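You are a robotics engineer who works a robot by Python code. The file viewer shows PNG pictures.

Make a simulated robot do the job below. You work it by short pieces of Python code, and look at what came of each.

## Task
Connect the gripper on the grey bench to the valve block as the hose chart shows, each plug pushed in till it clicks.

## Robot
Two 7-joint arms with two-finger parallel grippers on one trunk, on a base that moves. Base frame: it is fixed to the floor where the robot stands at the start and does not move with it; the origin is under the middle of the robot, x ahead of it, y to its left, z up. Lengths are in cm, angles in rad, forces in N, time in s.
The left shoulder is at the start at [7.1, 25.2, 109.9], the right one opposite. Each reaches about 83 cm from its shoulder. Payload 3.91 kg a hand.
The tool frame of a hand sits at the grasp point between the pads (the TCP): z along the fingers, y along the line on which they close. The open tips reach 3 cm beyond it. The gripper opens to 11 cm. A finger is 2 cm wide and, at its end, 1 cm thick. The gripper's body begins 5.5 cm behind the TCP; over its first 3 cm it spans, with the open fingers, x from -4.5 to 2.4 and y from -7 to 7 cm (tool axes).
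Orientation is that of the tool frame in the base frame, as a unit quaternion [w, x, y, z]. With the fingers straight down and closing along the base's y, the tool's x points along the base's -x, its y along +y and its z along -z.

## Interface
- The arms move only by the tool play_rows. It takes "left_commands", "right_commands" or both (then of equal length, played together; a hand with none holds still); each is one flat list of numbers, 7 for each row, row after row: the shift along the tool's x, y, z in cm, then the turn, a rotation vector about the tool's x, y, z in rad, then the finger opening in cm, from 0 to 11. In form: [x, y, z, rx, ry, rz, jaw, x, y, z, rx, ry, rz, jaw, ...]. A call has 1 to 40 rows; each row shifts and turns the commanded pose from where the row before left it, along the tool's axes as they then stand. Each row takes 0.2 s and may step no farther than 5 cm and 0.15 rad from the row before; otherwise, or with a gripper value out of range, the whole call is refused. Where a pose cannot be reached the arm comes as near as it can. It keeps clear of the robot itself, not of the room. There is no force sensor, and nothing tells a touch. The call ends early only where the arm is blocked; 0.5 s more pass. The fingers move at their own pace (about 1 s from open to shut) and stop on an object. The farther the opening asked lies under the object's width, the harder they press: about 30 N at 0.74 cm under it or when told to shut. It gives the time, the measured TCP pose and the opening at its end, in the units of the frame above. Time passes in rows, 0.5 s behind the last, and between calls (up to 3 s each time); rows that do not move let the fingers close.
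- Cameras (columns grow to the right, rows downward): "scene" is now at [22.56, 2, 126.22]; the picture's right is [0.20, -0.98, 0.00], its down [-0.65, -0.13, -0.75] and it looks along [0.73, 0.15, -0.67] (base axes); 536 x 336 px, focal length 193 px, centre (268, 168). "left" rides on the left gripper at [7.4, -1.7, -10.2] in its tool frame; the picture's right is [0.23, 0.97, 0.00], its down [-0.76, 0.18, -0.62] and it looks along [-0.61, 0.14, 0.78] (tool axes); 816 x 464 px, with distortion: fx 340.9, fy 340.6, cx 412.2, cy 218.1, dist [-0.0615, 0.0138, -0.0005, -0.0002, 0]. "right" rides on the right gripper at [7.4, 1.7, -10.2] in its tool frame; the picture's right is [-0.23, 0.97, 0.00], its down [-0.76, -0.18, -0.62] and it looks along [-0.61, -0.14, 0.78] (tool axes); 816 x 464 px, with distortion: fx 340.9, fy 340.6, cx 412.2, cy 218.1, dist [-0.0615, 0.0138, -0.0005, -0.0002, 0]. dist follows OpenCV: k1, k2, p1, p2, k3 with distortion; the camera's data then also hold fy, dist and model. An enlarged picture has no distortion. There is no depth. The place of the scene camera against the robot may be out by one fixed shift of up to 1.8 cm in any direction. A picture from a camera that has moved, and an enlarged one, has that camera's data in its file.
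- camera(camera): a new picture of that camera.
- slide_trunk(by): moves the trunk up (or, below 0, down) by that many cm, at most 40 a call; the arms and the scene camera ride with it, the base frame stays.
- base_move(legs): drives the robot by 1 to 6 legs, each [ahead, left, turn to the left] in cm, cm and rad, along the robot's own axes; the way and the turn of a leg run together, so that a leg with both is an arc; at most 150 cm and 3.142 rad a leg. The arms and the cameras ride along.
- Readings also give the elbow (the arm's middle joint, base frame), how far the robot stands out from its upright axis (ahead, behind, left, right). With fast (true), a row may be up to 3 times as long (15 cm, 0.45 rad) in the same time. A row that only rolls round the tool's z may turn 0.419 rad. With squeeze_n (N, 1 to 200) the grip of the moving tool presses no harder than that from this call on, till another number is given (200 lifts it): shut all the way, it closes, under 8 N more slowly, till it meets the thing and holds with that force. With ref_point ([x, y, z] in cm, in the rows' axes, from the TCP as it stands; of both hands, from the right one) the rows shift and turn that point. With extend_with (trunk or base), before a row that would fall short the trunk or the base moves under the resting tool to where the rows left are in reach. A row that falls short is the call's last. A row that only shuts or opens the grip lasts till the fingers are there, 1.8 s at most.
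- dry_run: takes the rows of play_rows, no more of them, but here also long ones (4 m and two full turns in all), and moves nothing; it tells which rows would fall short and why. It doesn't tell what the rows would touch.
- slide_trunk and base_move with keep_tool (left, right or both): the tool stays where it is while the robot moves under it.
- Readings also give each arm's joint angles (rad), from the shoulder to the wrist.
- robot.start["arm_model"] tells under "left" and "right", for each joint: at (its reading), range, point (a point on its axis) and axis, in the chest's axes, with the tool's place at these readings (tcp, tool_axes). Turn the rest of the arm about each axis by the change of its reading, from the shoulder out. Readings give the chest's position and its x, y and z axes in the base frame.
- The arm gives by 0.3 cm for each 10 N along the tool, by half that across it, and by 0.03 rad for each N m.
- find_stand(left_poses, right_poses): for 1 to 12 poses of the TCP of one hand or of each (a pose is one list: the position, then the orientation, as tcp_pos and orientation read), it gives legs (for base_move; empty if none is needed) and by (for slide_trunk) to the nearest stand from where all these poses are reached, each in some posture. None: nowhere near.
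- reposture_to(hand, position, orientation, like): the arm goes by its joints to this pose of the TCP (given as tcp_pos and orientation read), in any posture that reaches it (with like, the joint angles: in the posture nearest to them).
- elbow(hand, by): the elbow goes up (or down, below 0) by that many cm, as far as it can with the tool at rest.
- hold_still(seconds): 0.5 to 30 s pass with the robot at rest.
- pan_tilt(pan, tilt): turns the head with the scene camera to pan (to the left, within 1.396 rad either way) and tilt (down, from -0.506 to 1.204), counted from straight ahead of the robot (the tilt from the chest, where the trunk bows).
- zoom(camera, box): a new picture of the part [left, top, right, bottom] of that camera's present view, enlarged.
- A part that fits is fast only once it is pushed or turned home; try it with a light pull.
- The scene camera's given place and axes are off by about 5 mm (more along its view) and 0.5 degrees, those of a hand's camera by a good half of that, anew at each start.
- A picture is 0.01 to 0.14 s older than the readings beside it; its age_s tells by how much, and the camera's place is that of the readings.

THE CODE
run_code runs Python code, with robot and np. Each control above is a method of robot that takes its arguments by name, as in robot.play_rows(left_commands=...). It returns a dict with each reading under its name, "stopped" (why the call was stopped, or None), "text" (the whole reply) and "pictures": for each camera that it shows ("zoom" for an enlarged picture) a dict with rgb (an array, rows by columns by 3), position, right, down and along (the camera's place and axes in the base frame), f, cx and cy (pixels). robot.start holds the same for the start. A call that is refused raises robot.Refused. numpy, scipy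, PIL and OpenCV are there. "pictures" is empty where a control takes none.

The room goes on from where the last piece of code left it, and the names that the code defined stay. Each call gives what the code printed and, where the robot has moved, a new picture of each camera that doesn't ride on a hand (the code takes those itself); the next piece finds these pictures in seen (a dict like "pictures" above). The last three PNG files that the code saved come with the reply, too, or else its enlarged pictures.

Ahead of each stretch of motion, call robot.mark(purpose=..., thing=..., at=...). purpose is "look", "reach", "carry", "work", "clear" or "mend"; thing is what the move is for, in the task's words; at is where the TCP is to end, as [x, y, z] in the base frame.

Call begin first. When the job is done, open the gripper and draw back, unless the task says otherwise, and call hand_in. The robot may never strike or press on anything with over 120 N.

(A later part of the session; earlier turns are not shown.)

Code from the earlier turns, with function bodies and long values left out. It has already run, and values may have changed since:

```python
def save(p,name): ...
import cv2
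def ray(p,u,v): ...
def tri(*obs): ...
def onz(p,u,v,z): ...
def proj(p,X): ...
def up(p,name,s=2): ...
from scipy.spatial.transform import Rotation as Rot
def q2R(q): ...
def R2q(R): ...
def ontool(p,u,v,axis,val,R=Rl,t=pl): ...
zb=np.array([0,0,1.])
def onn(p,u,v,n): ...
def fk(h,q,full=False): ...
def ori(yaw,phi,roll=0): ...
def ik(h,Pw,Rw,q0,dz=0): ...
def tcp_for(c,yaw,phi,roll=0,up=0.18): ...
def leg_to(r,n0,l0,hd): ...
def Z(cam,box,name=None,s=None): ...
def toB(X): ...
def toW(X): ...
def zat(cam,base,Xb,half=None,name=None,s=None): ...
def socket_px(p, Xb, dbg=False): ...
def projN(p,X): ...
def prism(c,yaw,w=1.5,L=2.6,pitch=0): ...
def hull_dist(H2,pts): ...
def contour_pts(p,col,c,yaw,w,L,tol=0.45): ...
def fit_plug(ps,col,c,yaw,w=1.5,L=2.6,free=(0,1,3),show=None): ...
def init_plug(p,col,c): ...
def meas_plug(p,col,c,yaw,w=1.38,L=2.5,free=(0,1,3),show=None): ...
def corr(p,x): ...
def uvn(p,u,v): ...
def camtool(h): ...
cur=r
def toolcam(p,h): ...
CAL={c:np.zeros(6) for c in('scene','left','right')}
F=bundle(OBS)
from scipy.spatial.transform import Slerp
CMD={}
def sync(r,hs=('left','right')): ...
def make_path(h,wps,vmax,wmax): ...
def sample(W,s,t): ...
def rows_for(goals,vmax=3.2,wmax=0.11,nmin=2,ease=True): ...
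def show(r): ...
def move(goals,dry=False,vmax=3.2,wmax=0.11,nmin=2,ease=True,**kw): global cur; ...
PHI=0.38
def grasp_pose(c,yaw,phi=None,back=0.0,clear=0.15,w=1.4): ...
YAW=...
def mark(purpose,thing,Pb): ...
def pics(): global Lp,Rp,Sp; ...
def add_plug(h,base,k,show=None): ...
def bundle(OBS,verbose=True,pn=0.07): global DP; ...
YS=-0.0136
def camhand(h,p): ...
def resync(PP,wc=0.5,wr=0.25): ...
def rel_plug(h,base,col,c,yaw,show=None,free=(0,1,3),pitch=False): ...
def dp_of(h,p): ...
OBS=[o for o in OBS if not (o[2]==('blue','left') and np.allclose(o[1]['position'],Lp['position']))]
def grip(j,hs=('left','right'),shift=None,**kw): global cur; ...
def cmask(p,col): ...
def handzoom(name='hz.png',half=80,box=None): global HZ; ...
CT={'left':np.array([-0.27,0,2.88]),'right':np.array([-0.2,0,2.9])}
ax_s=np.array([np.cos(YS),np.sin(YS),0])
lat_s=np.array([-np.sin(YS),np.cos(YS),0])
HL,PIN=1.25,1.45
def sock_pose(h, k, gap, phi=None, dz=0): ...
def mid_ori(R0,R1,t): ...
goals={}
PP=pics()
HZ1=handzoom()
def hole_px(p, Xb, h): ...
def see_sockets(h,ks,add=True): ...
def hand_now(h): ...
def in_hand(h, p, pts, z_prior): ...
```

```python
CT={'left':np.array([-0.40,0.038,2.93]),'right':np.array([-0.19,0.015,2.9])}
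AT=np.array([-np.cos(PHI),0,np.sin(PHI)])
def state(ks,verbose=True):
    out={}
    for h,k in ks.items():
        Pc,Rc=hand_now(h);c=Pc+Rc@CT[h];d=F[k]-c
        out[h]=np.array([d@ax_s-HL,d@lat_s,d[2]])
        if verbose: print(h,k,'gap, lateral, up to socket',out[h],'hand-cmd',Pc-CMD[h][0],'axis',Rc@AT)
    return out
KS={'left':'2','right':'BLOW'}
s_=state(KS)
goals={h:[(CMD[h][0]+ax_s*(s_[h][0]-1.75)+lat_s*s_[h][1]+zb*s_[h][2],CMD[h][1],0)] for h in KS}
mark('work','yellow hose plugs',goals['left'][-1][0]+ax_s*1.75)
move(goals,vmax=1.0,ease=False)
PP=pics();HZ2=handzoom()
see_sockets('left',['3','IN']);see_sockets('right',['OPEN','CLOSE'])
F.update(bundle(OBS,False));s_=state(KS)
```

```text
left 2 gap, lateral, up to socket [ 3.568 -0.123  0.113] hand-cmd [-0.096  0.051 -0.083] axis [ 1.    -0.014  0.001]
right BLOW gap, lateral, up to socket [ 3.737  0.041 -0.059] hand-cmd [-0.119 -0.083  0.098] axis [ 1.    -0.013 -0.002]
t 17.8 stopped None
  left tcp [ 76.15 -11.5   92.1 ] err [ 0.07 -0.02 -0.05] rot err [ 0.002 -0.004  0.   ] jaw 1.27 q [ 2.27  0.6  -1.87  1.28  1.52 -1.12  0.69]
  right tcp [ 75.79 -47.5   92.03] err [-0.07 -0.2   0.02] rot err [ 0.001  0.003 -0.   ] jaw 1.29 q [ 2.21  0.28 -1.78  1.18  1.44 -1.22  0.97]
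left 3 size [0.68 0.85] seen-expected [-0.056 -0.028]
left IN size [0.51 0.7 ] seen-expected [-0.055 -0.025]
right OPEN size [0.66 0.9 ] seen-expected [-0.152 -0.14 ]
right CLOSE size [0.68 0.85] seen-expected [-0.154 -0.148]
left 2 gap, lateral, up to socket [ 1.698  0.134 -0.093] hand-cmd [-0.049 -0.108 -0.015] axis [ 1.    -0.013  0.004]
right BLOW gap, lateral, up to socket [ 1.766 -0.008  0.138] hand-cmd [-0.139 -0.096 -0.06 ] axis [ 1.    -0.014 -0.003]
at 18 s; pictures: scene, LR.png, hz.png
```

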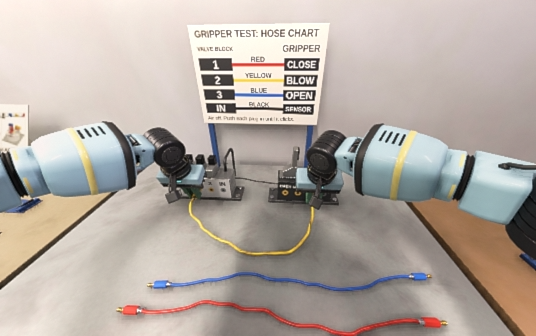

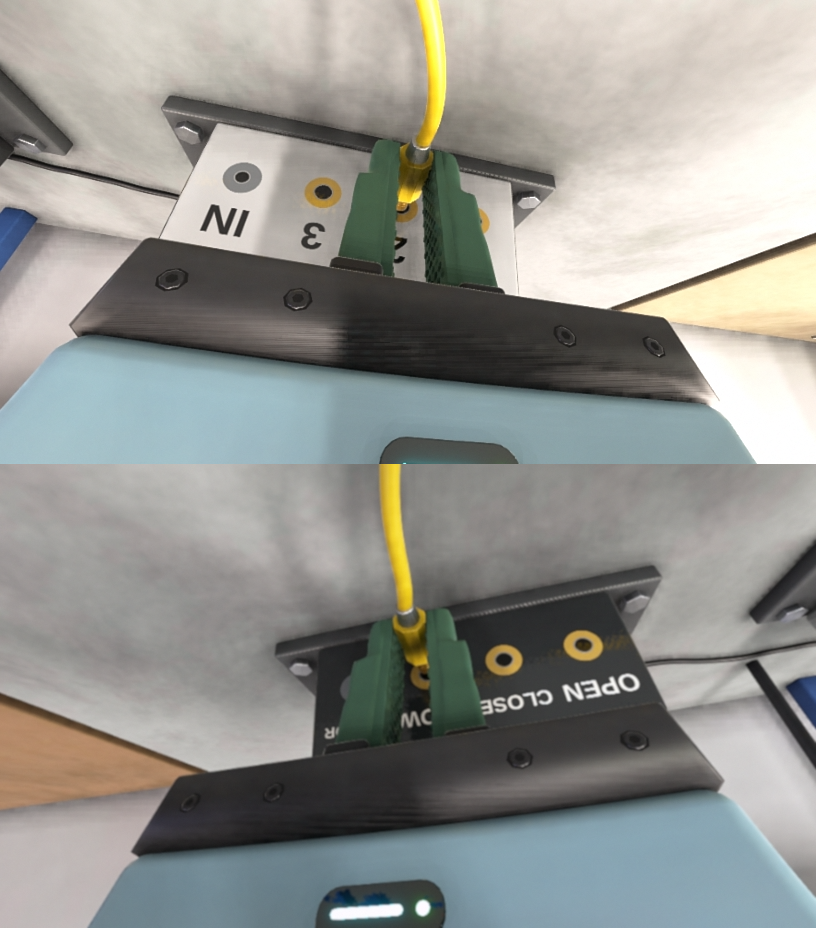

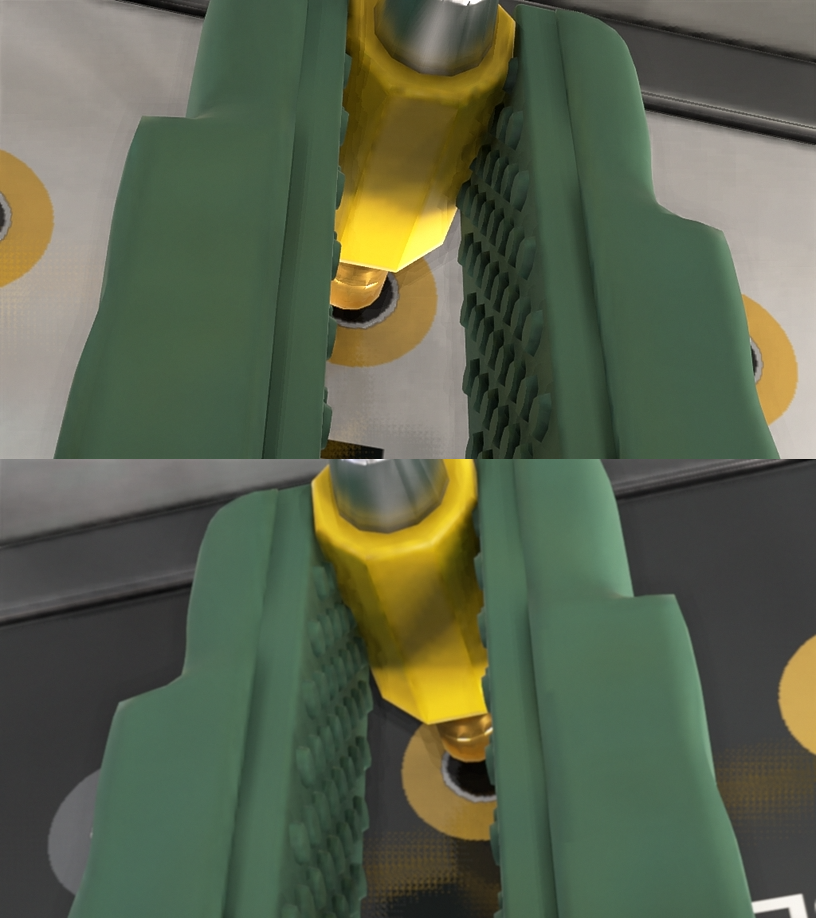

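```python
h='left'
mark('work','yellow plug in valve block socket 2',CMD[h][0]+ax_s*1.7)
P1=CMD[h][0]+ax_s*0.3+lat_s*0.09-zb*0.05
move({h:[(P1,CMD[h][1],0),(P1+ax_s*1.8,CMD[h][1],0)]},vmax=0.45,ease=False)
PP=pics();HZ3=handzoom()
see_sockets('left',['3','IN'])
F.update(bundle(OBS,False));s_=state({'left':'2'})
```

```text
t 19.1 stopped None
  left tcp [ 77.5  -11.32  92.02] err [-0.68  0.09 -0.08] rot err [ 0.003  0.011 -0.002] jaw 1.27 q [ 2.24  0.55 -1.85  1.16  1.56 -1.13  0.62]
  right tcp [ 75.51 -47.46  92.09] err [-0.35 -0.16  0.08] rot err [ 0.001  0.003 -0.   ] jaw 1.29 q [ 2.21  0.28 -1.78  1.18  1.44 -1.22  0.97]
left 3 size [0.66 0.85] seen-expected [0.01  0.024]
left IN size [0.49 0.71] seen-expected [0.011 0.022]
left 2 gap, lateral, up to socket [0.307 0.008 0.039] hand-cmd [-0.71  -0.069 -0.069] axis [ 1.    -0.012 -0.014]
at 19 s; pictures: scene, LR.png, hz.png
```

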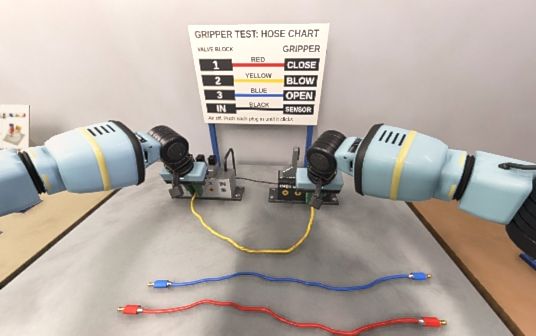

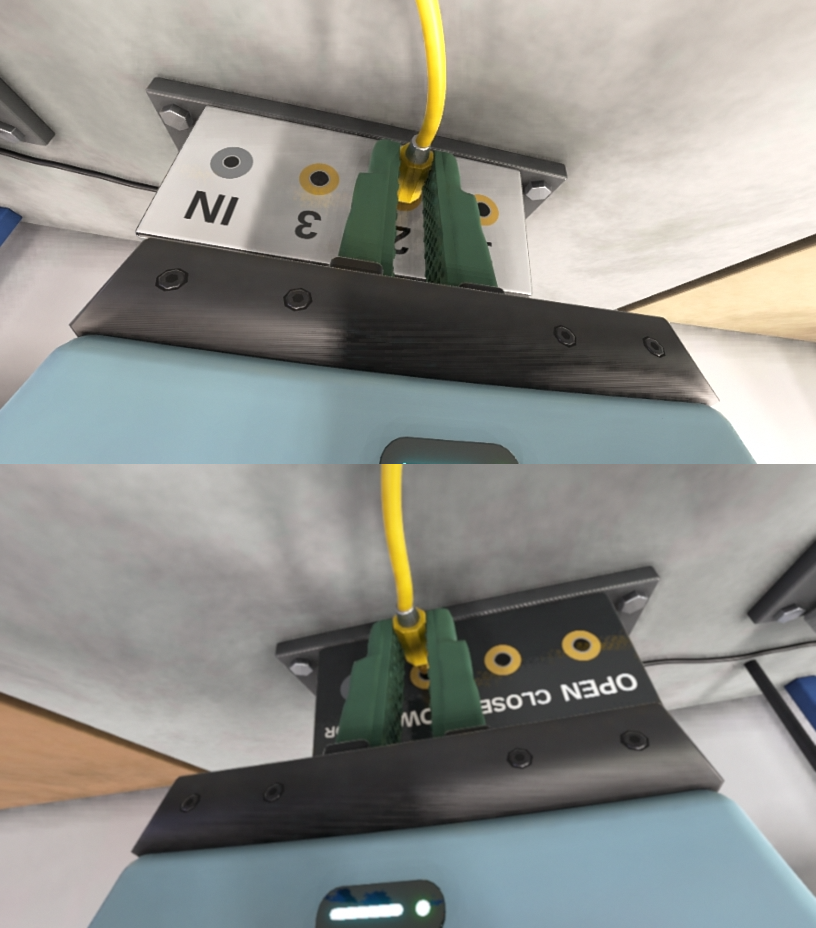

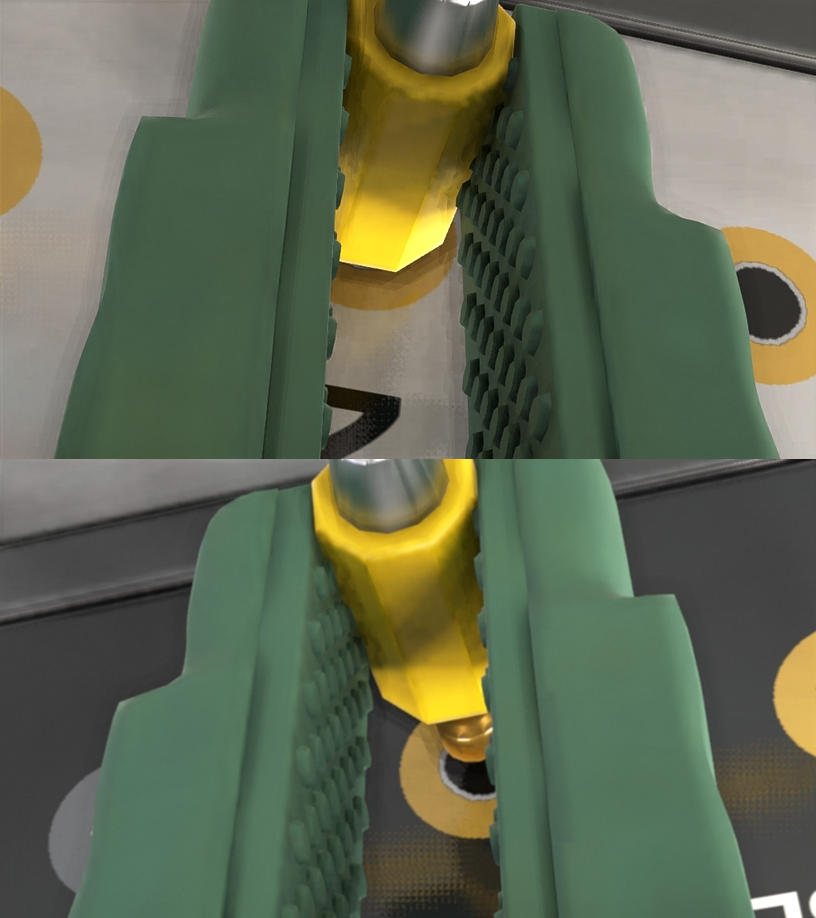

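```python
move({h:[(CMD[h][0]+ax_s*0.5,CMD[h][1],0)]},vmax=0.3,ease=False)
PP=pics();HZ4=handzoom()
see_sockets('left',['3','IN'])
F.update(bundle(OBS,False));s_=state({'left':'2'})
```

```text
t 19.8 stopped None
  left tcp [ 77.97 -11.5   92.  ] err [-0.71 -0.07 -0.1 ] rot err [ 0.003  0.017 -0.002] jaw 1.27 q [ 2.23  0.54 -1.84  1.12  1.56 -1.14  0.59]
  right tcp [ 75.62 -47.39  92.08] err [-0.24 -0.09  0.07] rot err [ 0.001  0.003 -0.   ] jaw 1.29 q [ 2.22  0.28 -1.78  1.17  1.44 -1.22  0.97]
left 3 size [0.66 0.86] seen-expected [-0.144  0.064]
left IN size [0.49 0.71] seen-expected [-0.154  0.056]
left 2 gap, lateral, up to socket [-0.122 -0.007  0.023] hand-cmd [-0.777 -0.067 -0.037] axis [ 1.    -0.015 -0.017]
at 20 s; pictures: scene, LR.png, hz.png
```

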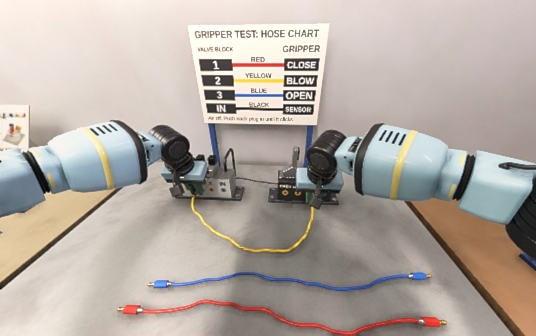

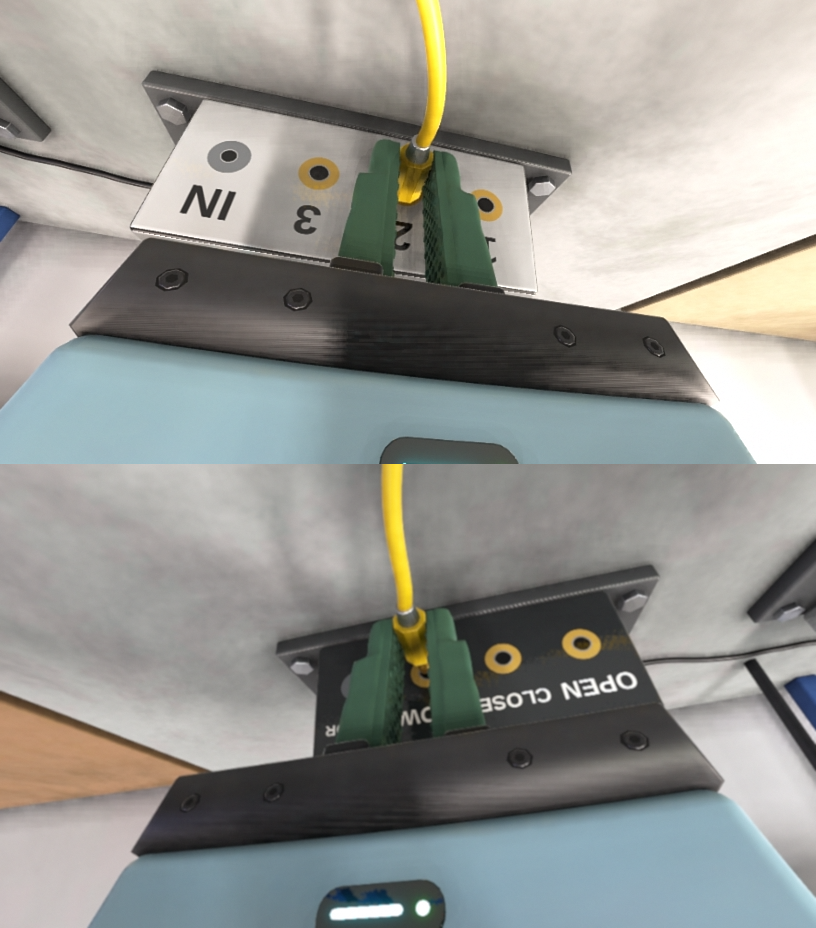

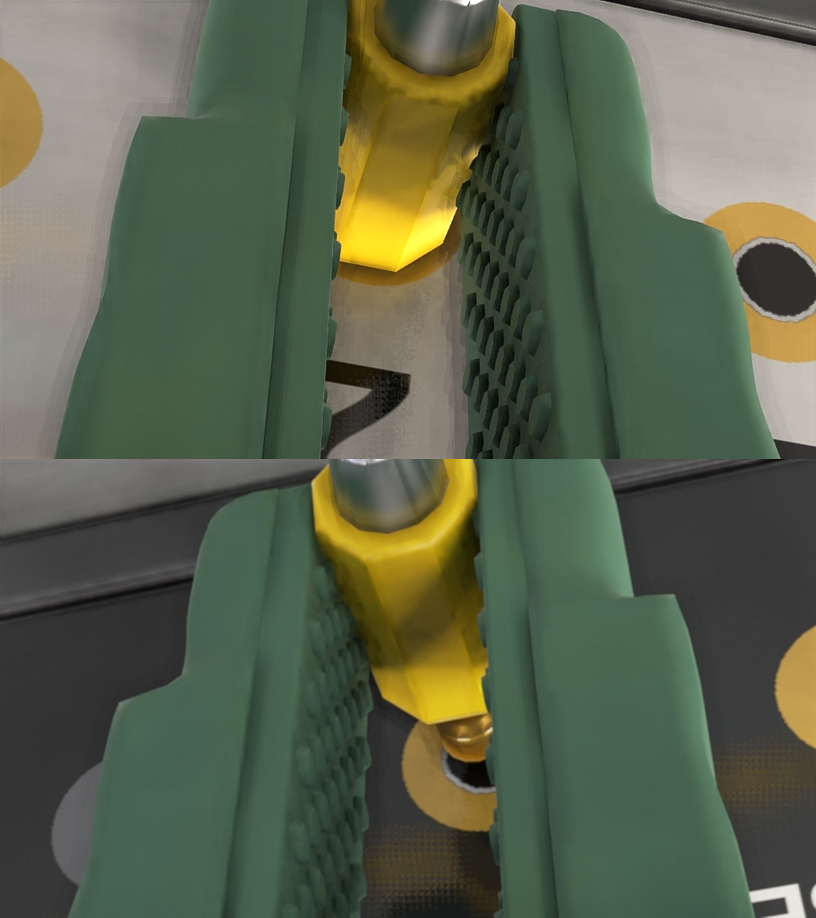

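```python
P0=CMD[h][0].copy()
def line_rows(h,steps):
    rows=[]
    for d in steps:
        d=np.array(d,float);rows+=[*map(float,CMD[h][1].T@d),0,0,0,float(CMD[h][2])];CMD[h][0]=CMD[h][0]+d
    return rows
def play_lines(D):
    global cur
    cur=robot.play_rows(**{h+'_commands':line_rows(h,s) for h,s in D.items()});show(cur)
    if cur['stopped']: print(cur['text'])
play_lines({h:[ax_s*x for x in (0.2,0,0,-0.45,-0.45,-0.45)]})
PP=pics();HZ5=handzoom()
see_sockets('left',['3','IN'])
F.update(bundle(OBS,False));s_=state({'left':'2'})
```

```text
t 21.4 stopped None
  left tcp [ 77.93 -11.37  91.9 ] err [ 0.39  0.04 -0.2 ] rot err [-0.    -0.005 -0.   ] jaw 1.27 q [ 2.24  0.56 -1.84  1.18  1.53 -1.12  0.63]
  right tcp [ 75.82 -47.43  91.93] err [-0.04 -0.13 -0.08] rot err [0.001 0.005 0.002] jaw 1.29 q [ 2.22  0.27 -1.78  1.17  1.44 -1.22  0.97]
left 3 size [0.67 0.86] seen-expected [0.064 0.056]
left IN size [0.5  0.71] seen-expected [0.051 0.062]
left 2 gap, lateral, up to socket [-0.067 -0.03   0.045] hand-cmd [ 0.263 -0.046 -0.09 ] axis [ 1.    -0.013  0.006]
at 21 s; pictures: scene, LR.png, hz.png
```

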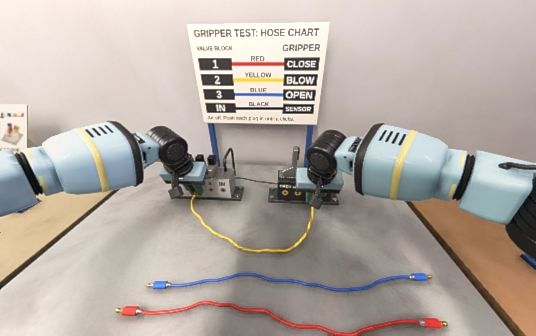

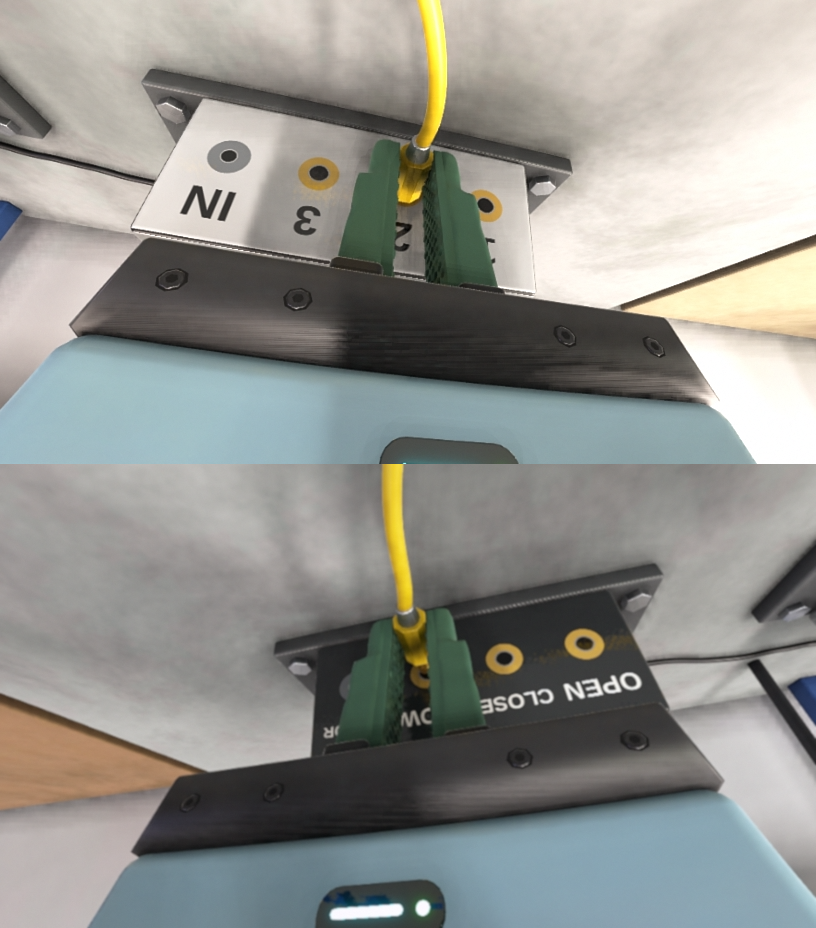

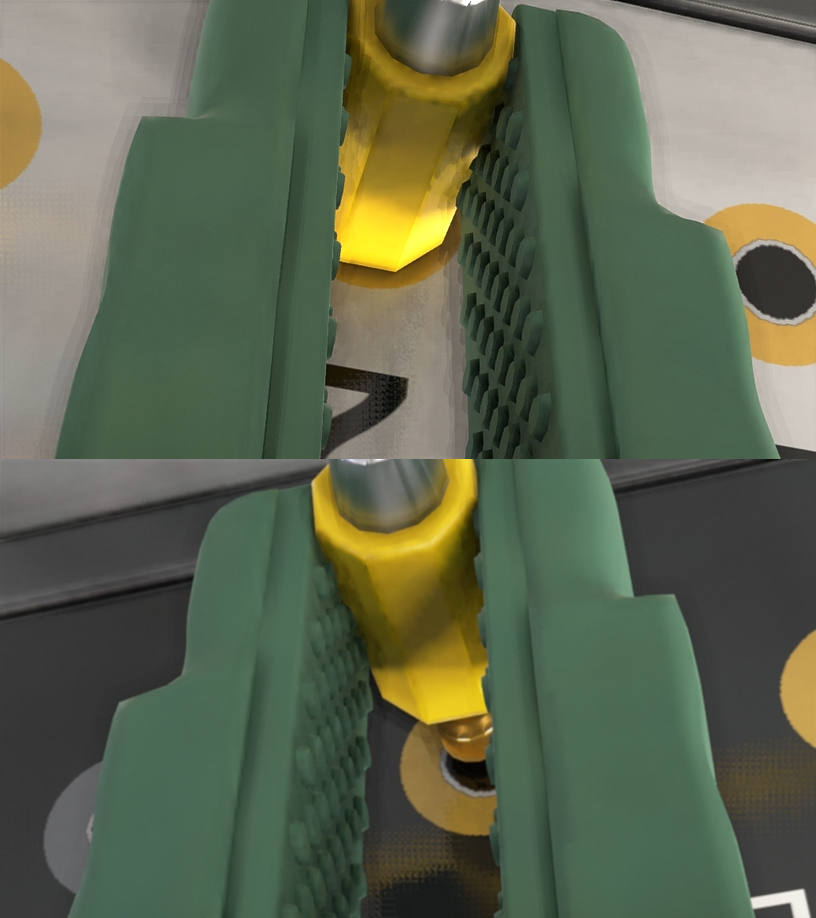

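```python
see_sockets('right',['OPEN','CLOSE'])
F.update(bundle(OBS,False));s_=state({'right':'BLOW'})
g,la,upv=s_['right']
mark('work','yellow plug in gripper socket BLOW',CMD['right'][0]+ax_s*g)
tot=g+0.1+0.95
stepsR=[ax_s*0.15+lat_s*la*0.7+zb*upv*0.7]+[ax_s*(tot-0.15)/6]*6+[np.zeros(3)]
rowsL=line_rows('left',[ax_s*0.26]);CMD['left'][2]=2.5;rowsL+=line_rows('left',[np.zeros(3)]*7)
cur=robot.play_rows(left_commands=rowsL,right_commands=line_rows('right',stepsR));show(cur)
PP=pics();HZ6=handzoom()
see_sockets('right',['OPEN','CLOSE'])
F.update(bundle(OBS,False));s_=state({'right':'BLOW'})
```

```text
right OPEN size [0.65 0.89] seen-expected [-0.107  0.047]
right CLOSE size [0.67 0.84] seen-expected [-0.061  0.039]
right BLOW gap, lateral, up to socket [ 1.533 -0.016  0.212] hand-cmd [ 0.106 -0.098 -0.112] axis [ 1.    -0.016 -0.006]
t 23.9 stopped None
  left tcp [ 77.69 -11.44  92.27] err [-0.11 -0.04  0.17] rot err [-0.    -0.007 -0.002] jaw 2.48 q [ 2.24  0.56 -1.84  1.16  1.54 -1.12  0.62]
  right tcp [ 77.7  -47.35  92.04] err [-0.74 -0.   -0.12] rot err [-0.002  0.024 -0.002] jaw 1.29 q [ 2.19  0.21 -1.76  1.    1.47 -1.24  0.86]
right OPEN size [0.62 0.9 ] seen-expected [0.01  0.021]
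right CLOSE size [0.64 0.84] seen-expected [0.028 0.022]
right BLOW gap, lateral, up to socket [-0.103 -0.054  0.018] hand-cmd [-0.794 -0.022 -0.043] axis [ 1.    -0.016 -0.023]
at 24 s; pictures: scene, LR.png, hz.png
```

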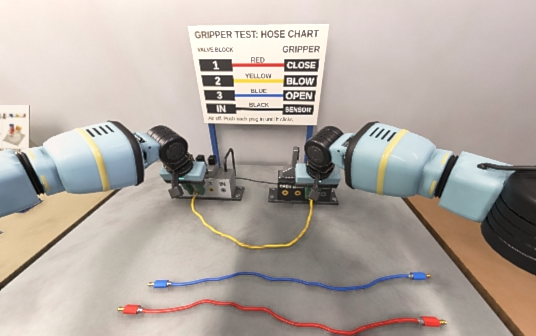

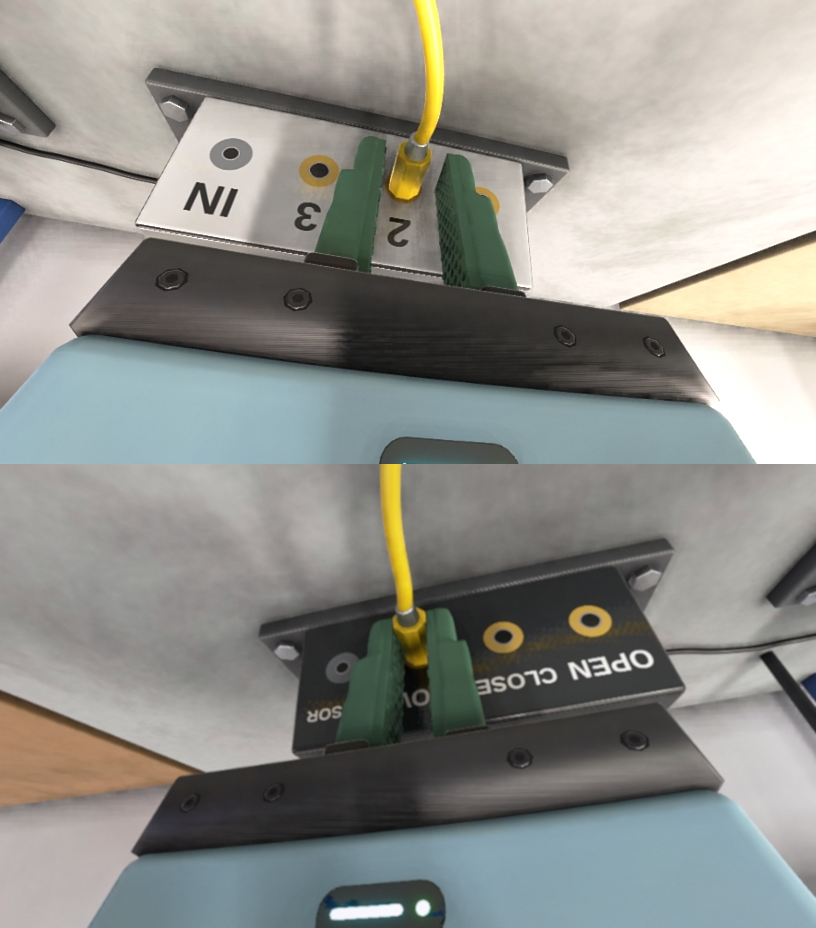

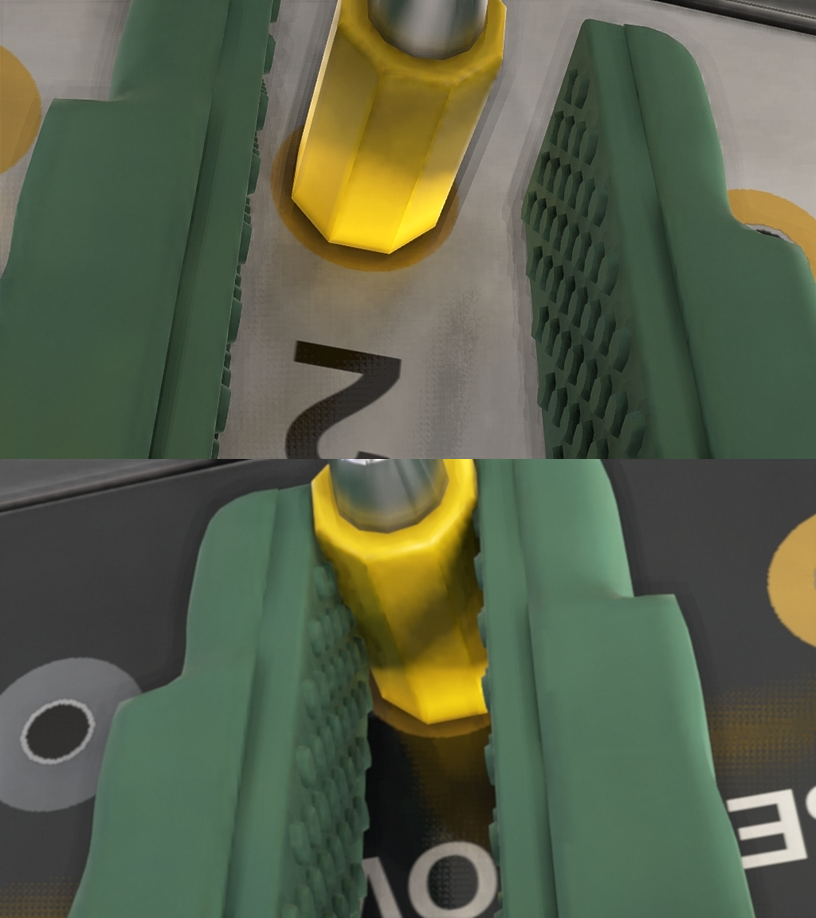

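```python
play_lines({'right':[ax_s*x for x in (-0.4,-0.4,-0.4)]})
PP=pics();HZ7=handzoom()
see_sockets('right',['OPEN','CLOSE','SENSOR'])
F.update(bundle(OBS,True));s_=state({'right':'BLOW'})
```

```text
t 24.9 stopped None
  left tcp [ 78.08 -11.25  91.93] err [ 0.29  0.16 -0.17] rot err [-0.    -0.003  0.002] jaw 2.48 q [ 2.24  0.56 -1.84  1.16  1.54 -1.12  0.62]
  right tcp [ 77.5  -47.26  91.96] err [ 0.26  0.07 -0.2 ] rot err [-0.001 -0.009  0.002] jaw 1.29 q [ 2.19  0.24 -1.76  1.08  1.43 -1.22  0.91]
right OPEN size [0.64 0.92] seen-expected [ 0.057 -0.007]
right CLOSE size [0.67 0.86] seen-expected [0.012 0.008]
right SENSOR size [0.49 0.64] seen-expected [-0.037  0.013]
scene [-0.007  0.007  0.533  0.     0.003  0.007] [0.145 0.123 0.095 0.002 0.002 0.001]
left [ 0.008 -0.078  0.195 -0.003  0.    -0.003] [0.032 0.047 0.062 0.002 0.002 0.001]
right [-0.078 -0.029 -0.368  0.004 -0.001 -0.   ] [0.035 0.055 0.062 0.002 0.002 0.001]
finger [0.964 5.537 2.967] med res 0.16126467319271373 big []
('blue', 'left') [ 52.308 -12.861  85.682] [0.049 0.048 0.067]
('blue', 'right') [ 56.99  -68.091  85.684] [0.056 0.051 0.068]
('red', 'left') [47.388 -9.773 85.692] [0.05  0.052 0.068]
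('red', 'right') [ 48.497 -65.211  85.685] [0.056 0.053 0.07 ]
('yel', 'left') [ 71.37  -16.899  85.679] [0.05  0.043 0.065]
('yel', 'right') [ 69.964 -72.324  85.685] [0.057 0.061 0.068]
1 [80.513 -7.484 89.496] [0.058 0.049 0.061]
2 [ 80.459 -11.483  89.496] [0.055 0.043 0.06 ]
3 [ 80.407 -15.485  89.494] [0.053 0.035 0.059]
BLOW [ 79.977 -47.449  89.491] [0.053 0.04  0.061]
CLOSE [ 80.027 -43.445  89.49 ] [0.051 0.033 0.06 ]
IN [ 80.354 -19.475  89.495] [0.049 0.035 0.059]
OPEN [ 80.088 -39.462  89.493] [0.049 0.035 0.06 ]
SENSOR [ 79.923 -51.452  89.494] [0.054 0.04  0.061]
right BLOW gap, lateral, up to socket [ 0.013 -0.017 -0.01 ] hand-cmd [ 0.196 -0.089 -0.05 ] axis [ 1.    -0.012  0.009]
at 25 s; pictures: scene, LR.png, hz.png
```

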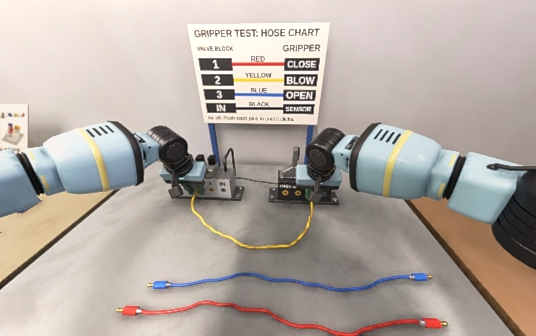

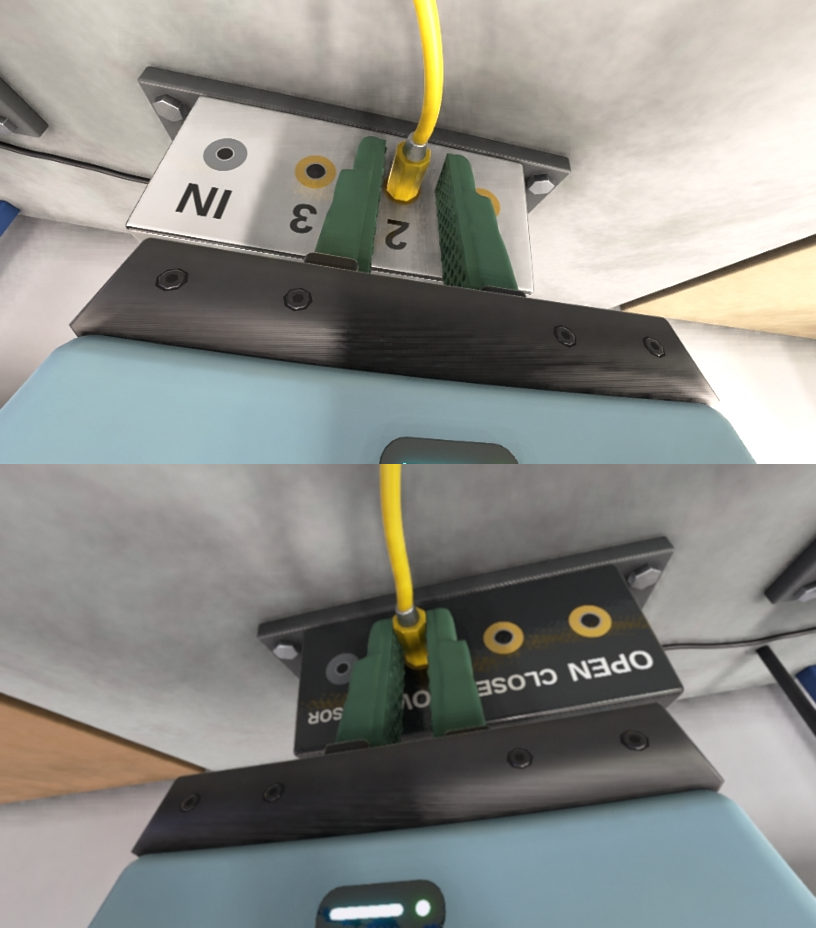

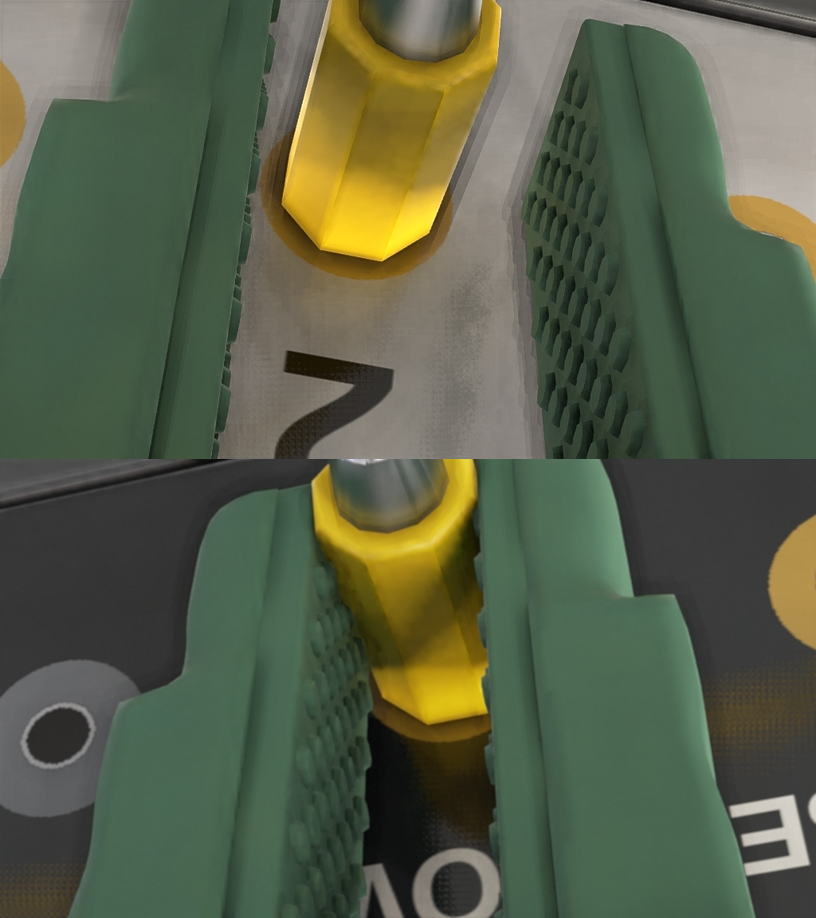

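```python
mark('clear','yellow hose',CMD['right'][0]+zb*4-ax_s*2)
rr=line_rows('right',[ax_s*0.28]);CMD['right'][2]=2.5;rr+=line_rows('right',[np.zeros(3)])
cur=robot.play_rows(right_commands=rr);show(cur)
YAW.update({('blue','left'):1.648,('blue','right'):-1.488,('red','left'):1.586,('red','right'):-1.551})
def to_next(col,above=3.5):
    goals={}
    for h in('left','right'):
        c=F[(col,h)].copy();c[2]=85.68
        P,R_=grasp_pose(c,YAW[(col,h)],back=0.15);P=P+zb*above;P0,R0_,j=CMD[h]
        P1=P0+zb*3.5-ax_s*1.8
        goals[h]=[(P1,R0_,j),(P1+(P-P1)*[0.45,0.45,0]+zb*1.5,mid_ori(R0_,R_,0.45),3.0),(P,R_,3.4)]
    return goals
goals=to_next('blue');move(goals,dry=True)
```

```text
t 25.8 stopped None
  left tcp [ 77.9  -11.18  92.08] err [ 0.1   0.23 -0.02] rot err [-0.001 -0.007 -0.   ] jaw 2.48 q [ 2.24  0.56 -1.84  1.16  1.54 -1.12  0.62]
  right tcp [ 77.38 -47.49  92.04] err [-0.14 -0.16 -0.12] rot err [-0.003  0.002  0.001] jaw 2.47 q [ 2.19  0.24 -1.76  1.07  1.44 -1.23  0.9 ]
19 rows: every row is in reach
at 26 s; pictures: scene
```

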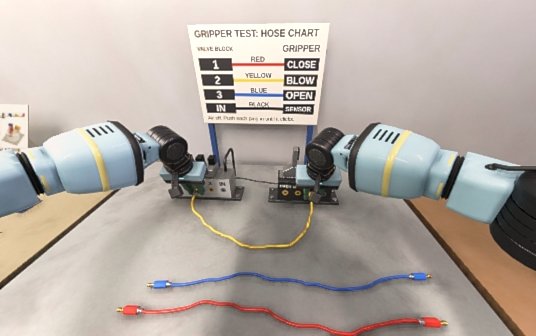

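```python
mark('reach','blue hose plugs',goals['left'][-1][0]-zb*3.5)
move(goals)
PP=pics()
def look_plug(h,k,zc=85.68,w=1.375,L=2.49):
    c=F[k].copy();c[2]=zc;p=corr(zat(h,PP[h],c,half=80),CAL[h])
    x,e_=fit_plug([p],k[0],c,YAW[k],w,L,(0,1,3),show='fit_%s.png'%h)
    x2,e2=fit_plug([p],k[0],x[:3],x[3],w,L,(0,1,2,3))
    Pc,Rc=camhand(h,PP[h]);Pr=toB(cur[h+'_tcp_pos'])
    print(h,k,'fixed z',x[:4],round(e_,3),'free z',x2[:4],round(e2,3),'prior',F[k],'cam-cmd',Pc-CMD[h][0],'read-cmd',Pr-CMD[h][0]);return x,x2,Pc
LK={h:look_plug(h,('blue',h)) for h in('left','right')}
```

```text
t 30.9 stopped None
  left tcp [ 52.37 -13.82  91.56] err [-0.04  0.3  -0.22] rot err [-0.002 -0.004 -0.002] jaw 3.38 q [ 2.4   0.68 -1.98  2.    1.62 -1.66  2.9 ]
  right tcp [ 56.86 -66.88  91.87] err [-0.02 -0.05  0.09] rot err [-0.     0.004 -0.001] jaw 3.35 q [ 2.33  0.8  -1.9   1.9   1.48 -1.7   2.56]
left ('blue', 'left') fixed z [ 52.267 -12.761  85.68    1.659] 0.013 free z [ 52.238 -12.638  85.541   1.657] 0.006 prior [ 52.308 -12.861  85.682] cam-cmd [-0.047  0.185 -0.17 ] read-cmd [-0.035  0.301 -0.216]
right ('blue', 'right') fixed z [ 56.966 -68.154  85.68   -1.489] 0.006 free z [ 56.964 -68.185  85.647  -1.489] 0.005 prior [ 56.99  -68.091  85.684] cam-cmd [ 0.017 -0.031  0.127] read-cmd [-0.025 -0.052  0.094]
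at 31 s; pictures: scene, LR.png, fit_left.png, fit_right.png
```

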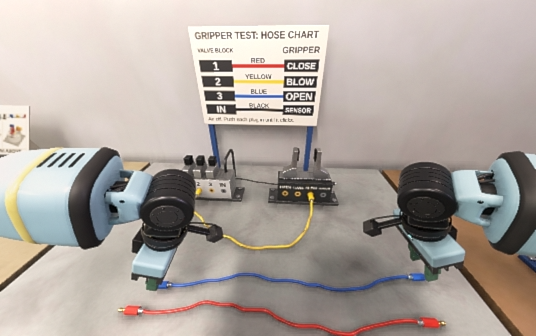

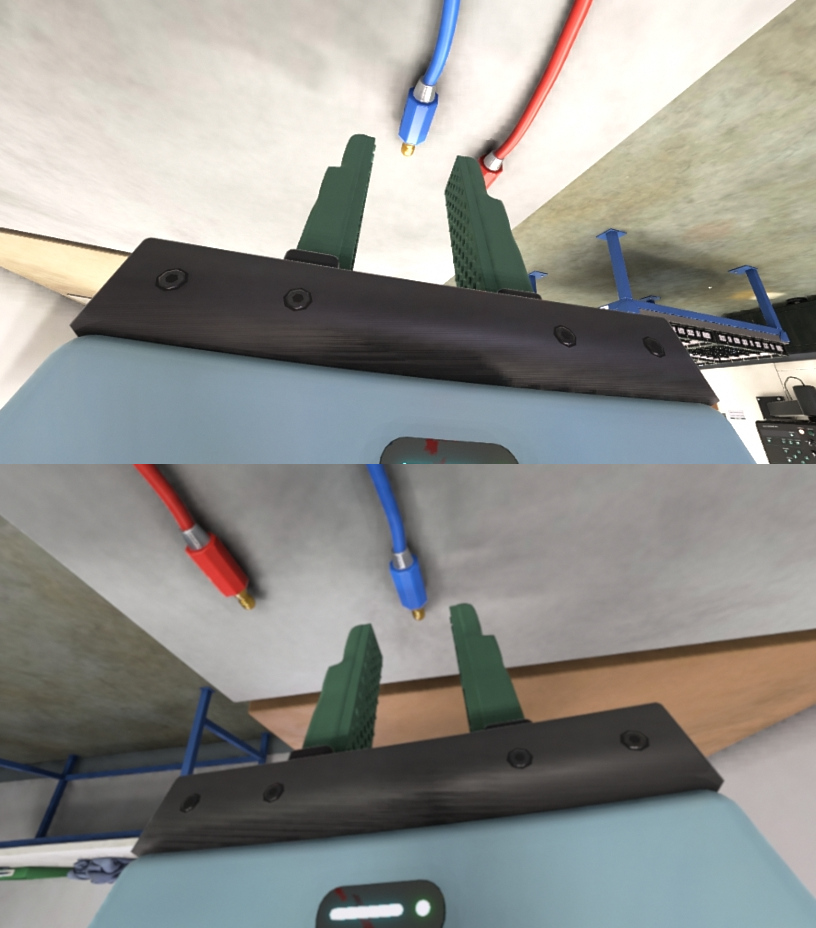

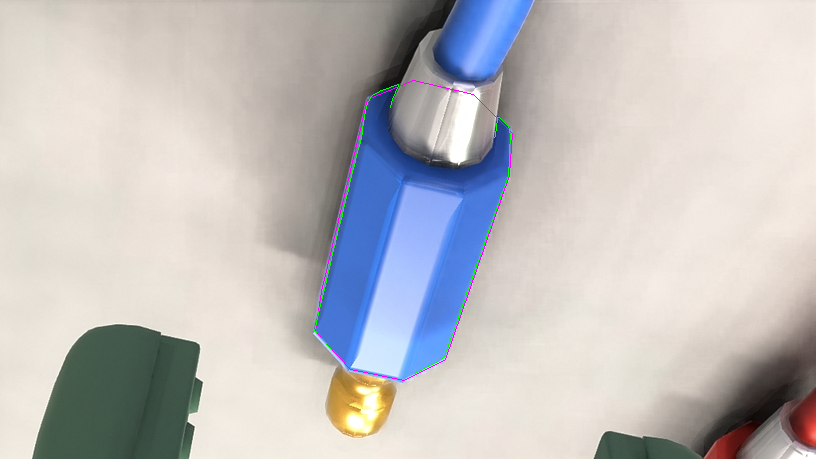

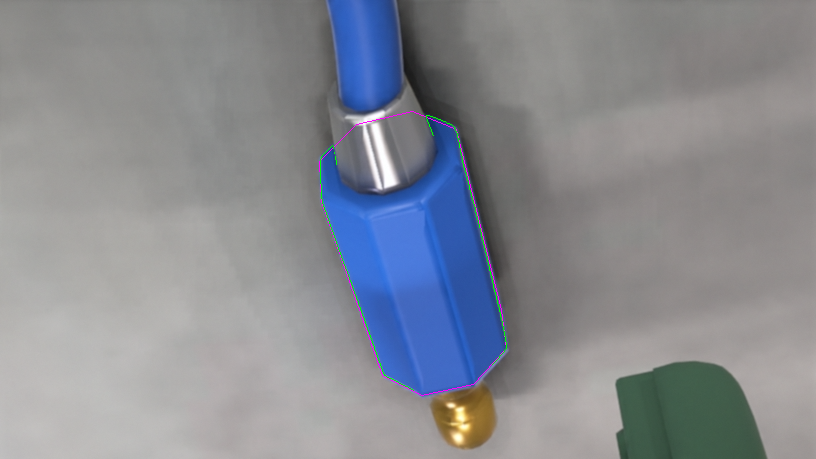

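```python
def pick(col,LK,hs=('left','right'),phi=None,back=0.2,w=1.4,clear=0.17,jaw=2.7):
    global cur
    goals={}
    for h in hs:
        x,x2,Pc=LK[h];c=0.6*x[:3]+0.4*x2[:3]
        P,R_=grasp_pose(c,x[3],phi,back=back,w=w,clear=clear);goals[h]=[(CMD[h][0]+(P-Pc),R_,jaw)]
    rows,_=rows_for(goals,vmax=1.6,nmin=3)
    for h in hs:
        rows[h+'_commands']+=[0,0,0,0,0,0,jaw, 0,0,0,0,0,0,0.0];CMD[h]=[goals[h][0][0],goals[h][0][1],0.0]
    cur=robot.play_rows(**rows);show(cur)
pick('blue',LK)
PP=pics();HZb=handzoom()
for h in('left','right'): print(h,camhand(h,PP[h])[0])
```

```text
t 32.6 stopped None
  left tcp [ 52.4  -14.27  88.27] err [-0.02 -0.07 -0.14] rot err [-0.001 -0.001 -0.   ] jaw 1.27 q [ 2.33  0.66 -2.    1.98  1.56 -1.61  2.93]
  right tcp [ 56.87 -66.9   88.21] err [ 0.02 -0.07  0.05] rot err [-0.001  0.005 -0.002] jaw 1.3 q [ 2.26  0.8  -1.92  1.89  1.42 -1.65  2.58]
left [ 52.415 -14.279  88.246]
right [ 56.837 -66.911  88.261]
at 33 s; pictures: scene, LR.png, hz.png
```

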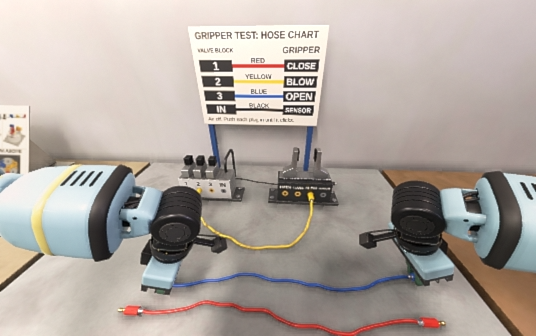

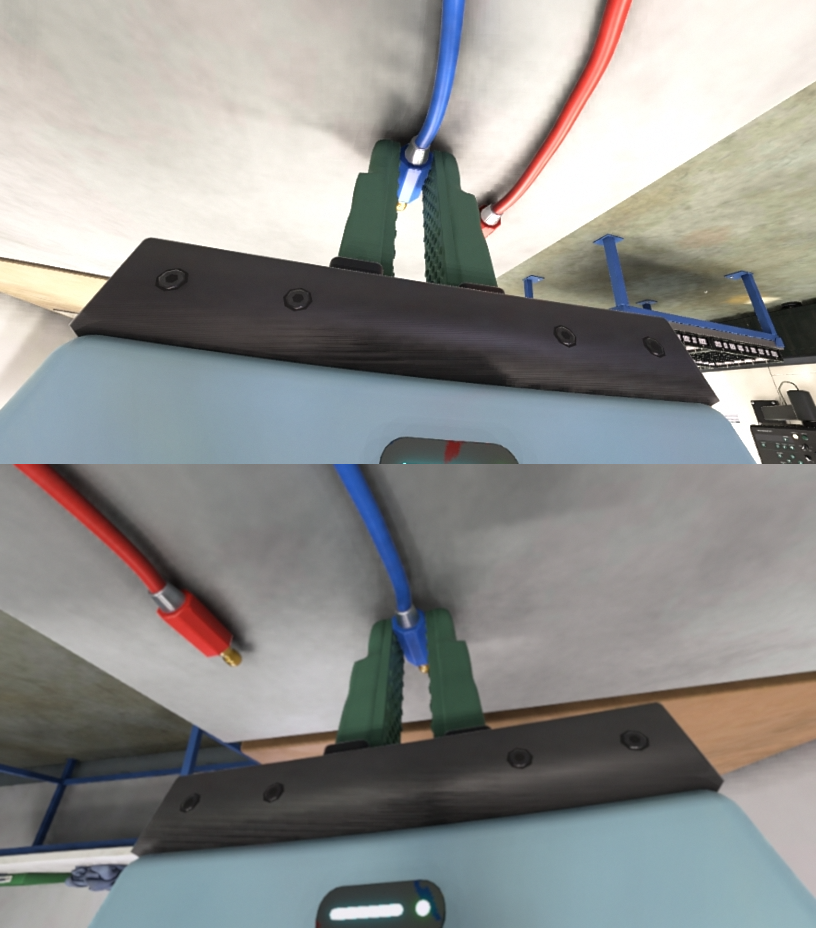

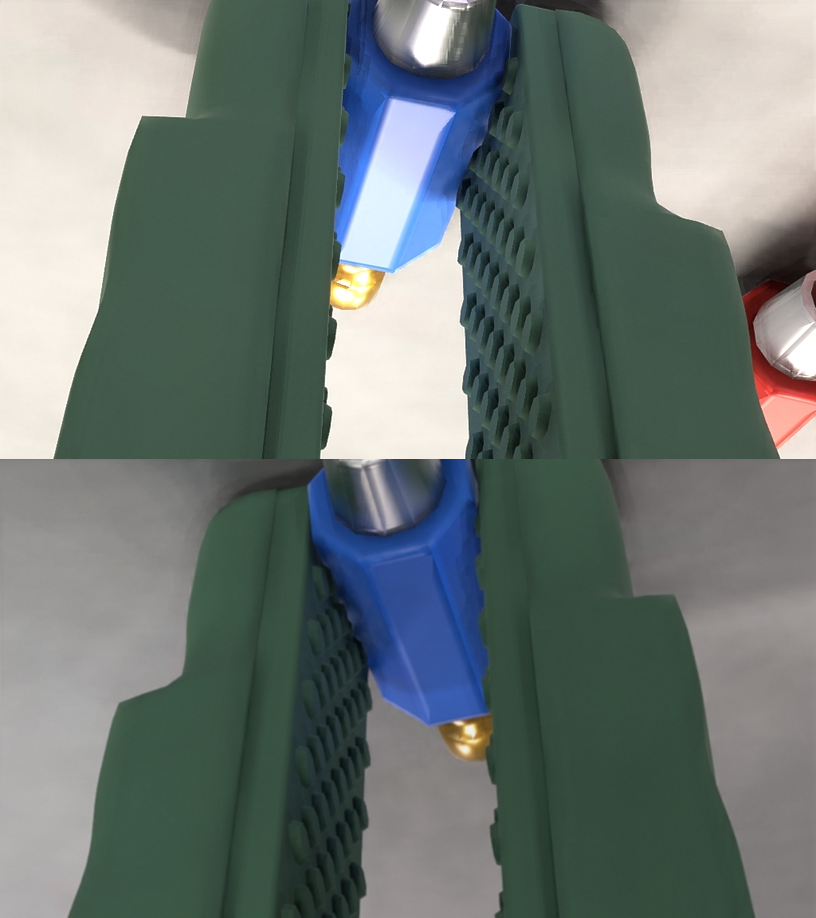

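```python
CT={'left':np.array([-0.44,0.02,2.97]),'right':np.array([-0.2,0.01,2.9])}
def to_sockets(KS,gap=2.15,hi=6.5):
    goals={}
    for h,k in KS.items():
        P,R_=sock_pose(h,k,gap);P0,R0_=CMD[h][:2];Pa=P-ax_s*2.2+zb*0.7
        goals[h]=[(P0+0.04*(P-P0)*[1,1,0]+zb*2.2,mid_ori(R0_,R_,0.03),0),(P0+(Pa-P0)*[0.5,0.6,0]+zb*hi,mid_ori(R0_,R_,0.6),0),(Pa,R_,0),(P,R_,0)]
    return goals
resync(PP,0.3,0.3)
KS={'left':'3','right':'OPEN'}
goals=to_sockets(KS)
rows,_=rows_for(goals);dr=robot.dry_run(**rows);print(dr['text'])
if 'every row is in reach' in dr['text']:
    mark('carry','blue hose',goals['left'][-1][0])
    move(goals)
    PP=pics();HZb1=handzoom()
    see_sockets('left',['IN','1']);see_sockets('right',['CLOSE','SENSOR'])
    F.update(bundle(OBS,False));s_=state(KS)
```

```text
left cam-cmd [-0.   -0.07 -0.16] [-0.003 -0.002 -0.001] read-cmd [-0.02 -0.07 -0.14] [-0.001 -0.001 -0.   ]
right cam-cmd [-0.   -0.08  0.11] [-0.     0.006 -0.002] read-cmd [ 0.02 -0.07  0.05] [-0.001  0.005 -0.002]
every row is in reach
t 36.9 stopped None
  left tcp [ 75.52 -15.46  92.17] err [ 0.02 -0.02  0.08] rot err [-0.003 -0.009 -0.003] jaw 1.25 q [ 2.26  0.55 -1.87  1.31  1.49 -1.12  0.78]
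  right tcp [ 75.33 -39.24  92.06] err [-0.1   0.17 -0.05] rot err [ 0.    -0.001  0.002] jaw 1.28 q [ 2.17  0.06 -1.76  1.    1.42 -1.25  1.01]
left IN size [0.53 0.65] seen-expected [ 0.031 -0.038]
left 1 size [0.63 0.85] seen-expected [-0.04  -0.042]
right CLOSE not seen
right SENSOR size [0.44 0.67] seen-expected [ 0.017 -0.105]
left 3 gap, lateral, up to socket [ 2.192  0.095 -0.056] hand-cmd [-0.049 -0.082  0.034] axis [ 1.    -0.015  0.007]
right OPEN gap, lateral, up to socket [ 2.224 -0.023  0.08 ] hand-cmd [-0.067  0.029 -0.091] axis [ 1.    -0.014  0.   ]
at 37 s; pictures: scene, LR.png, hz.png
```

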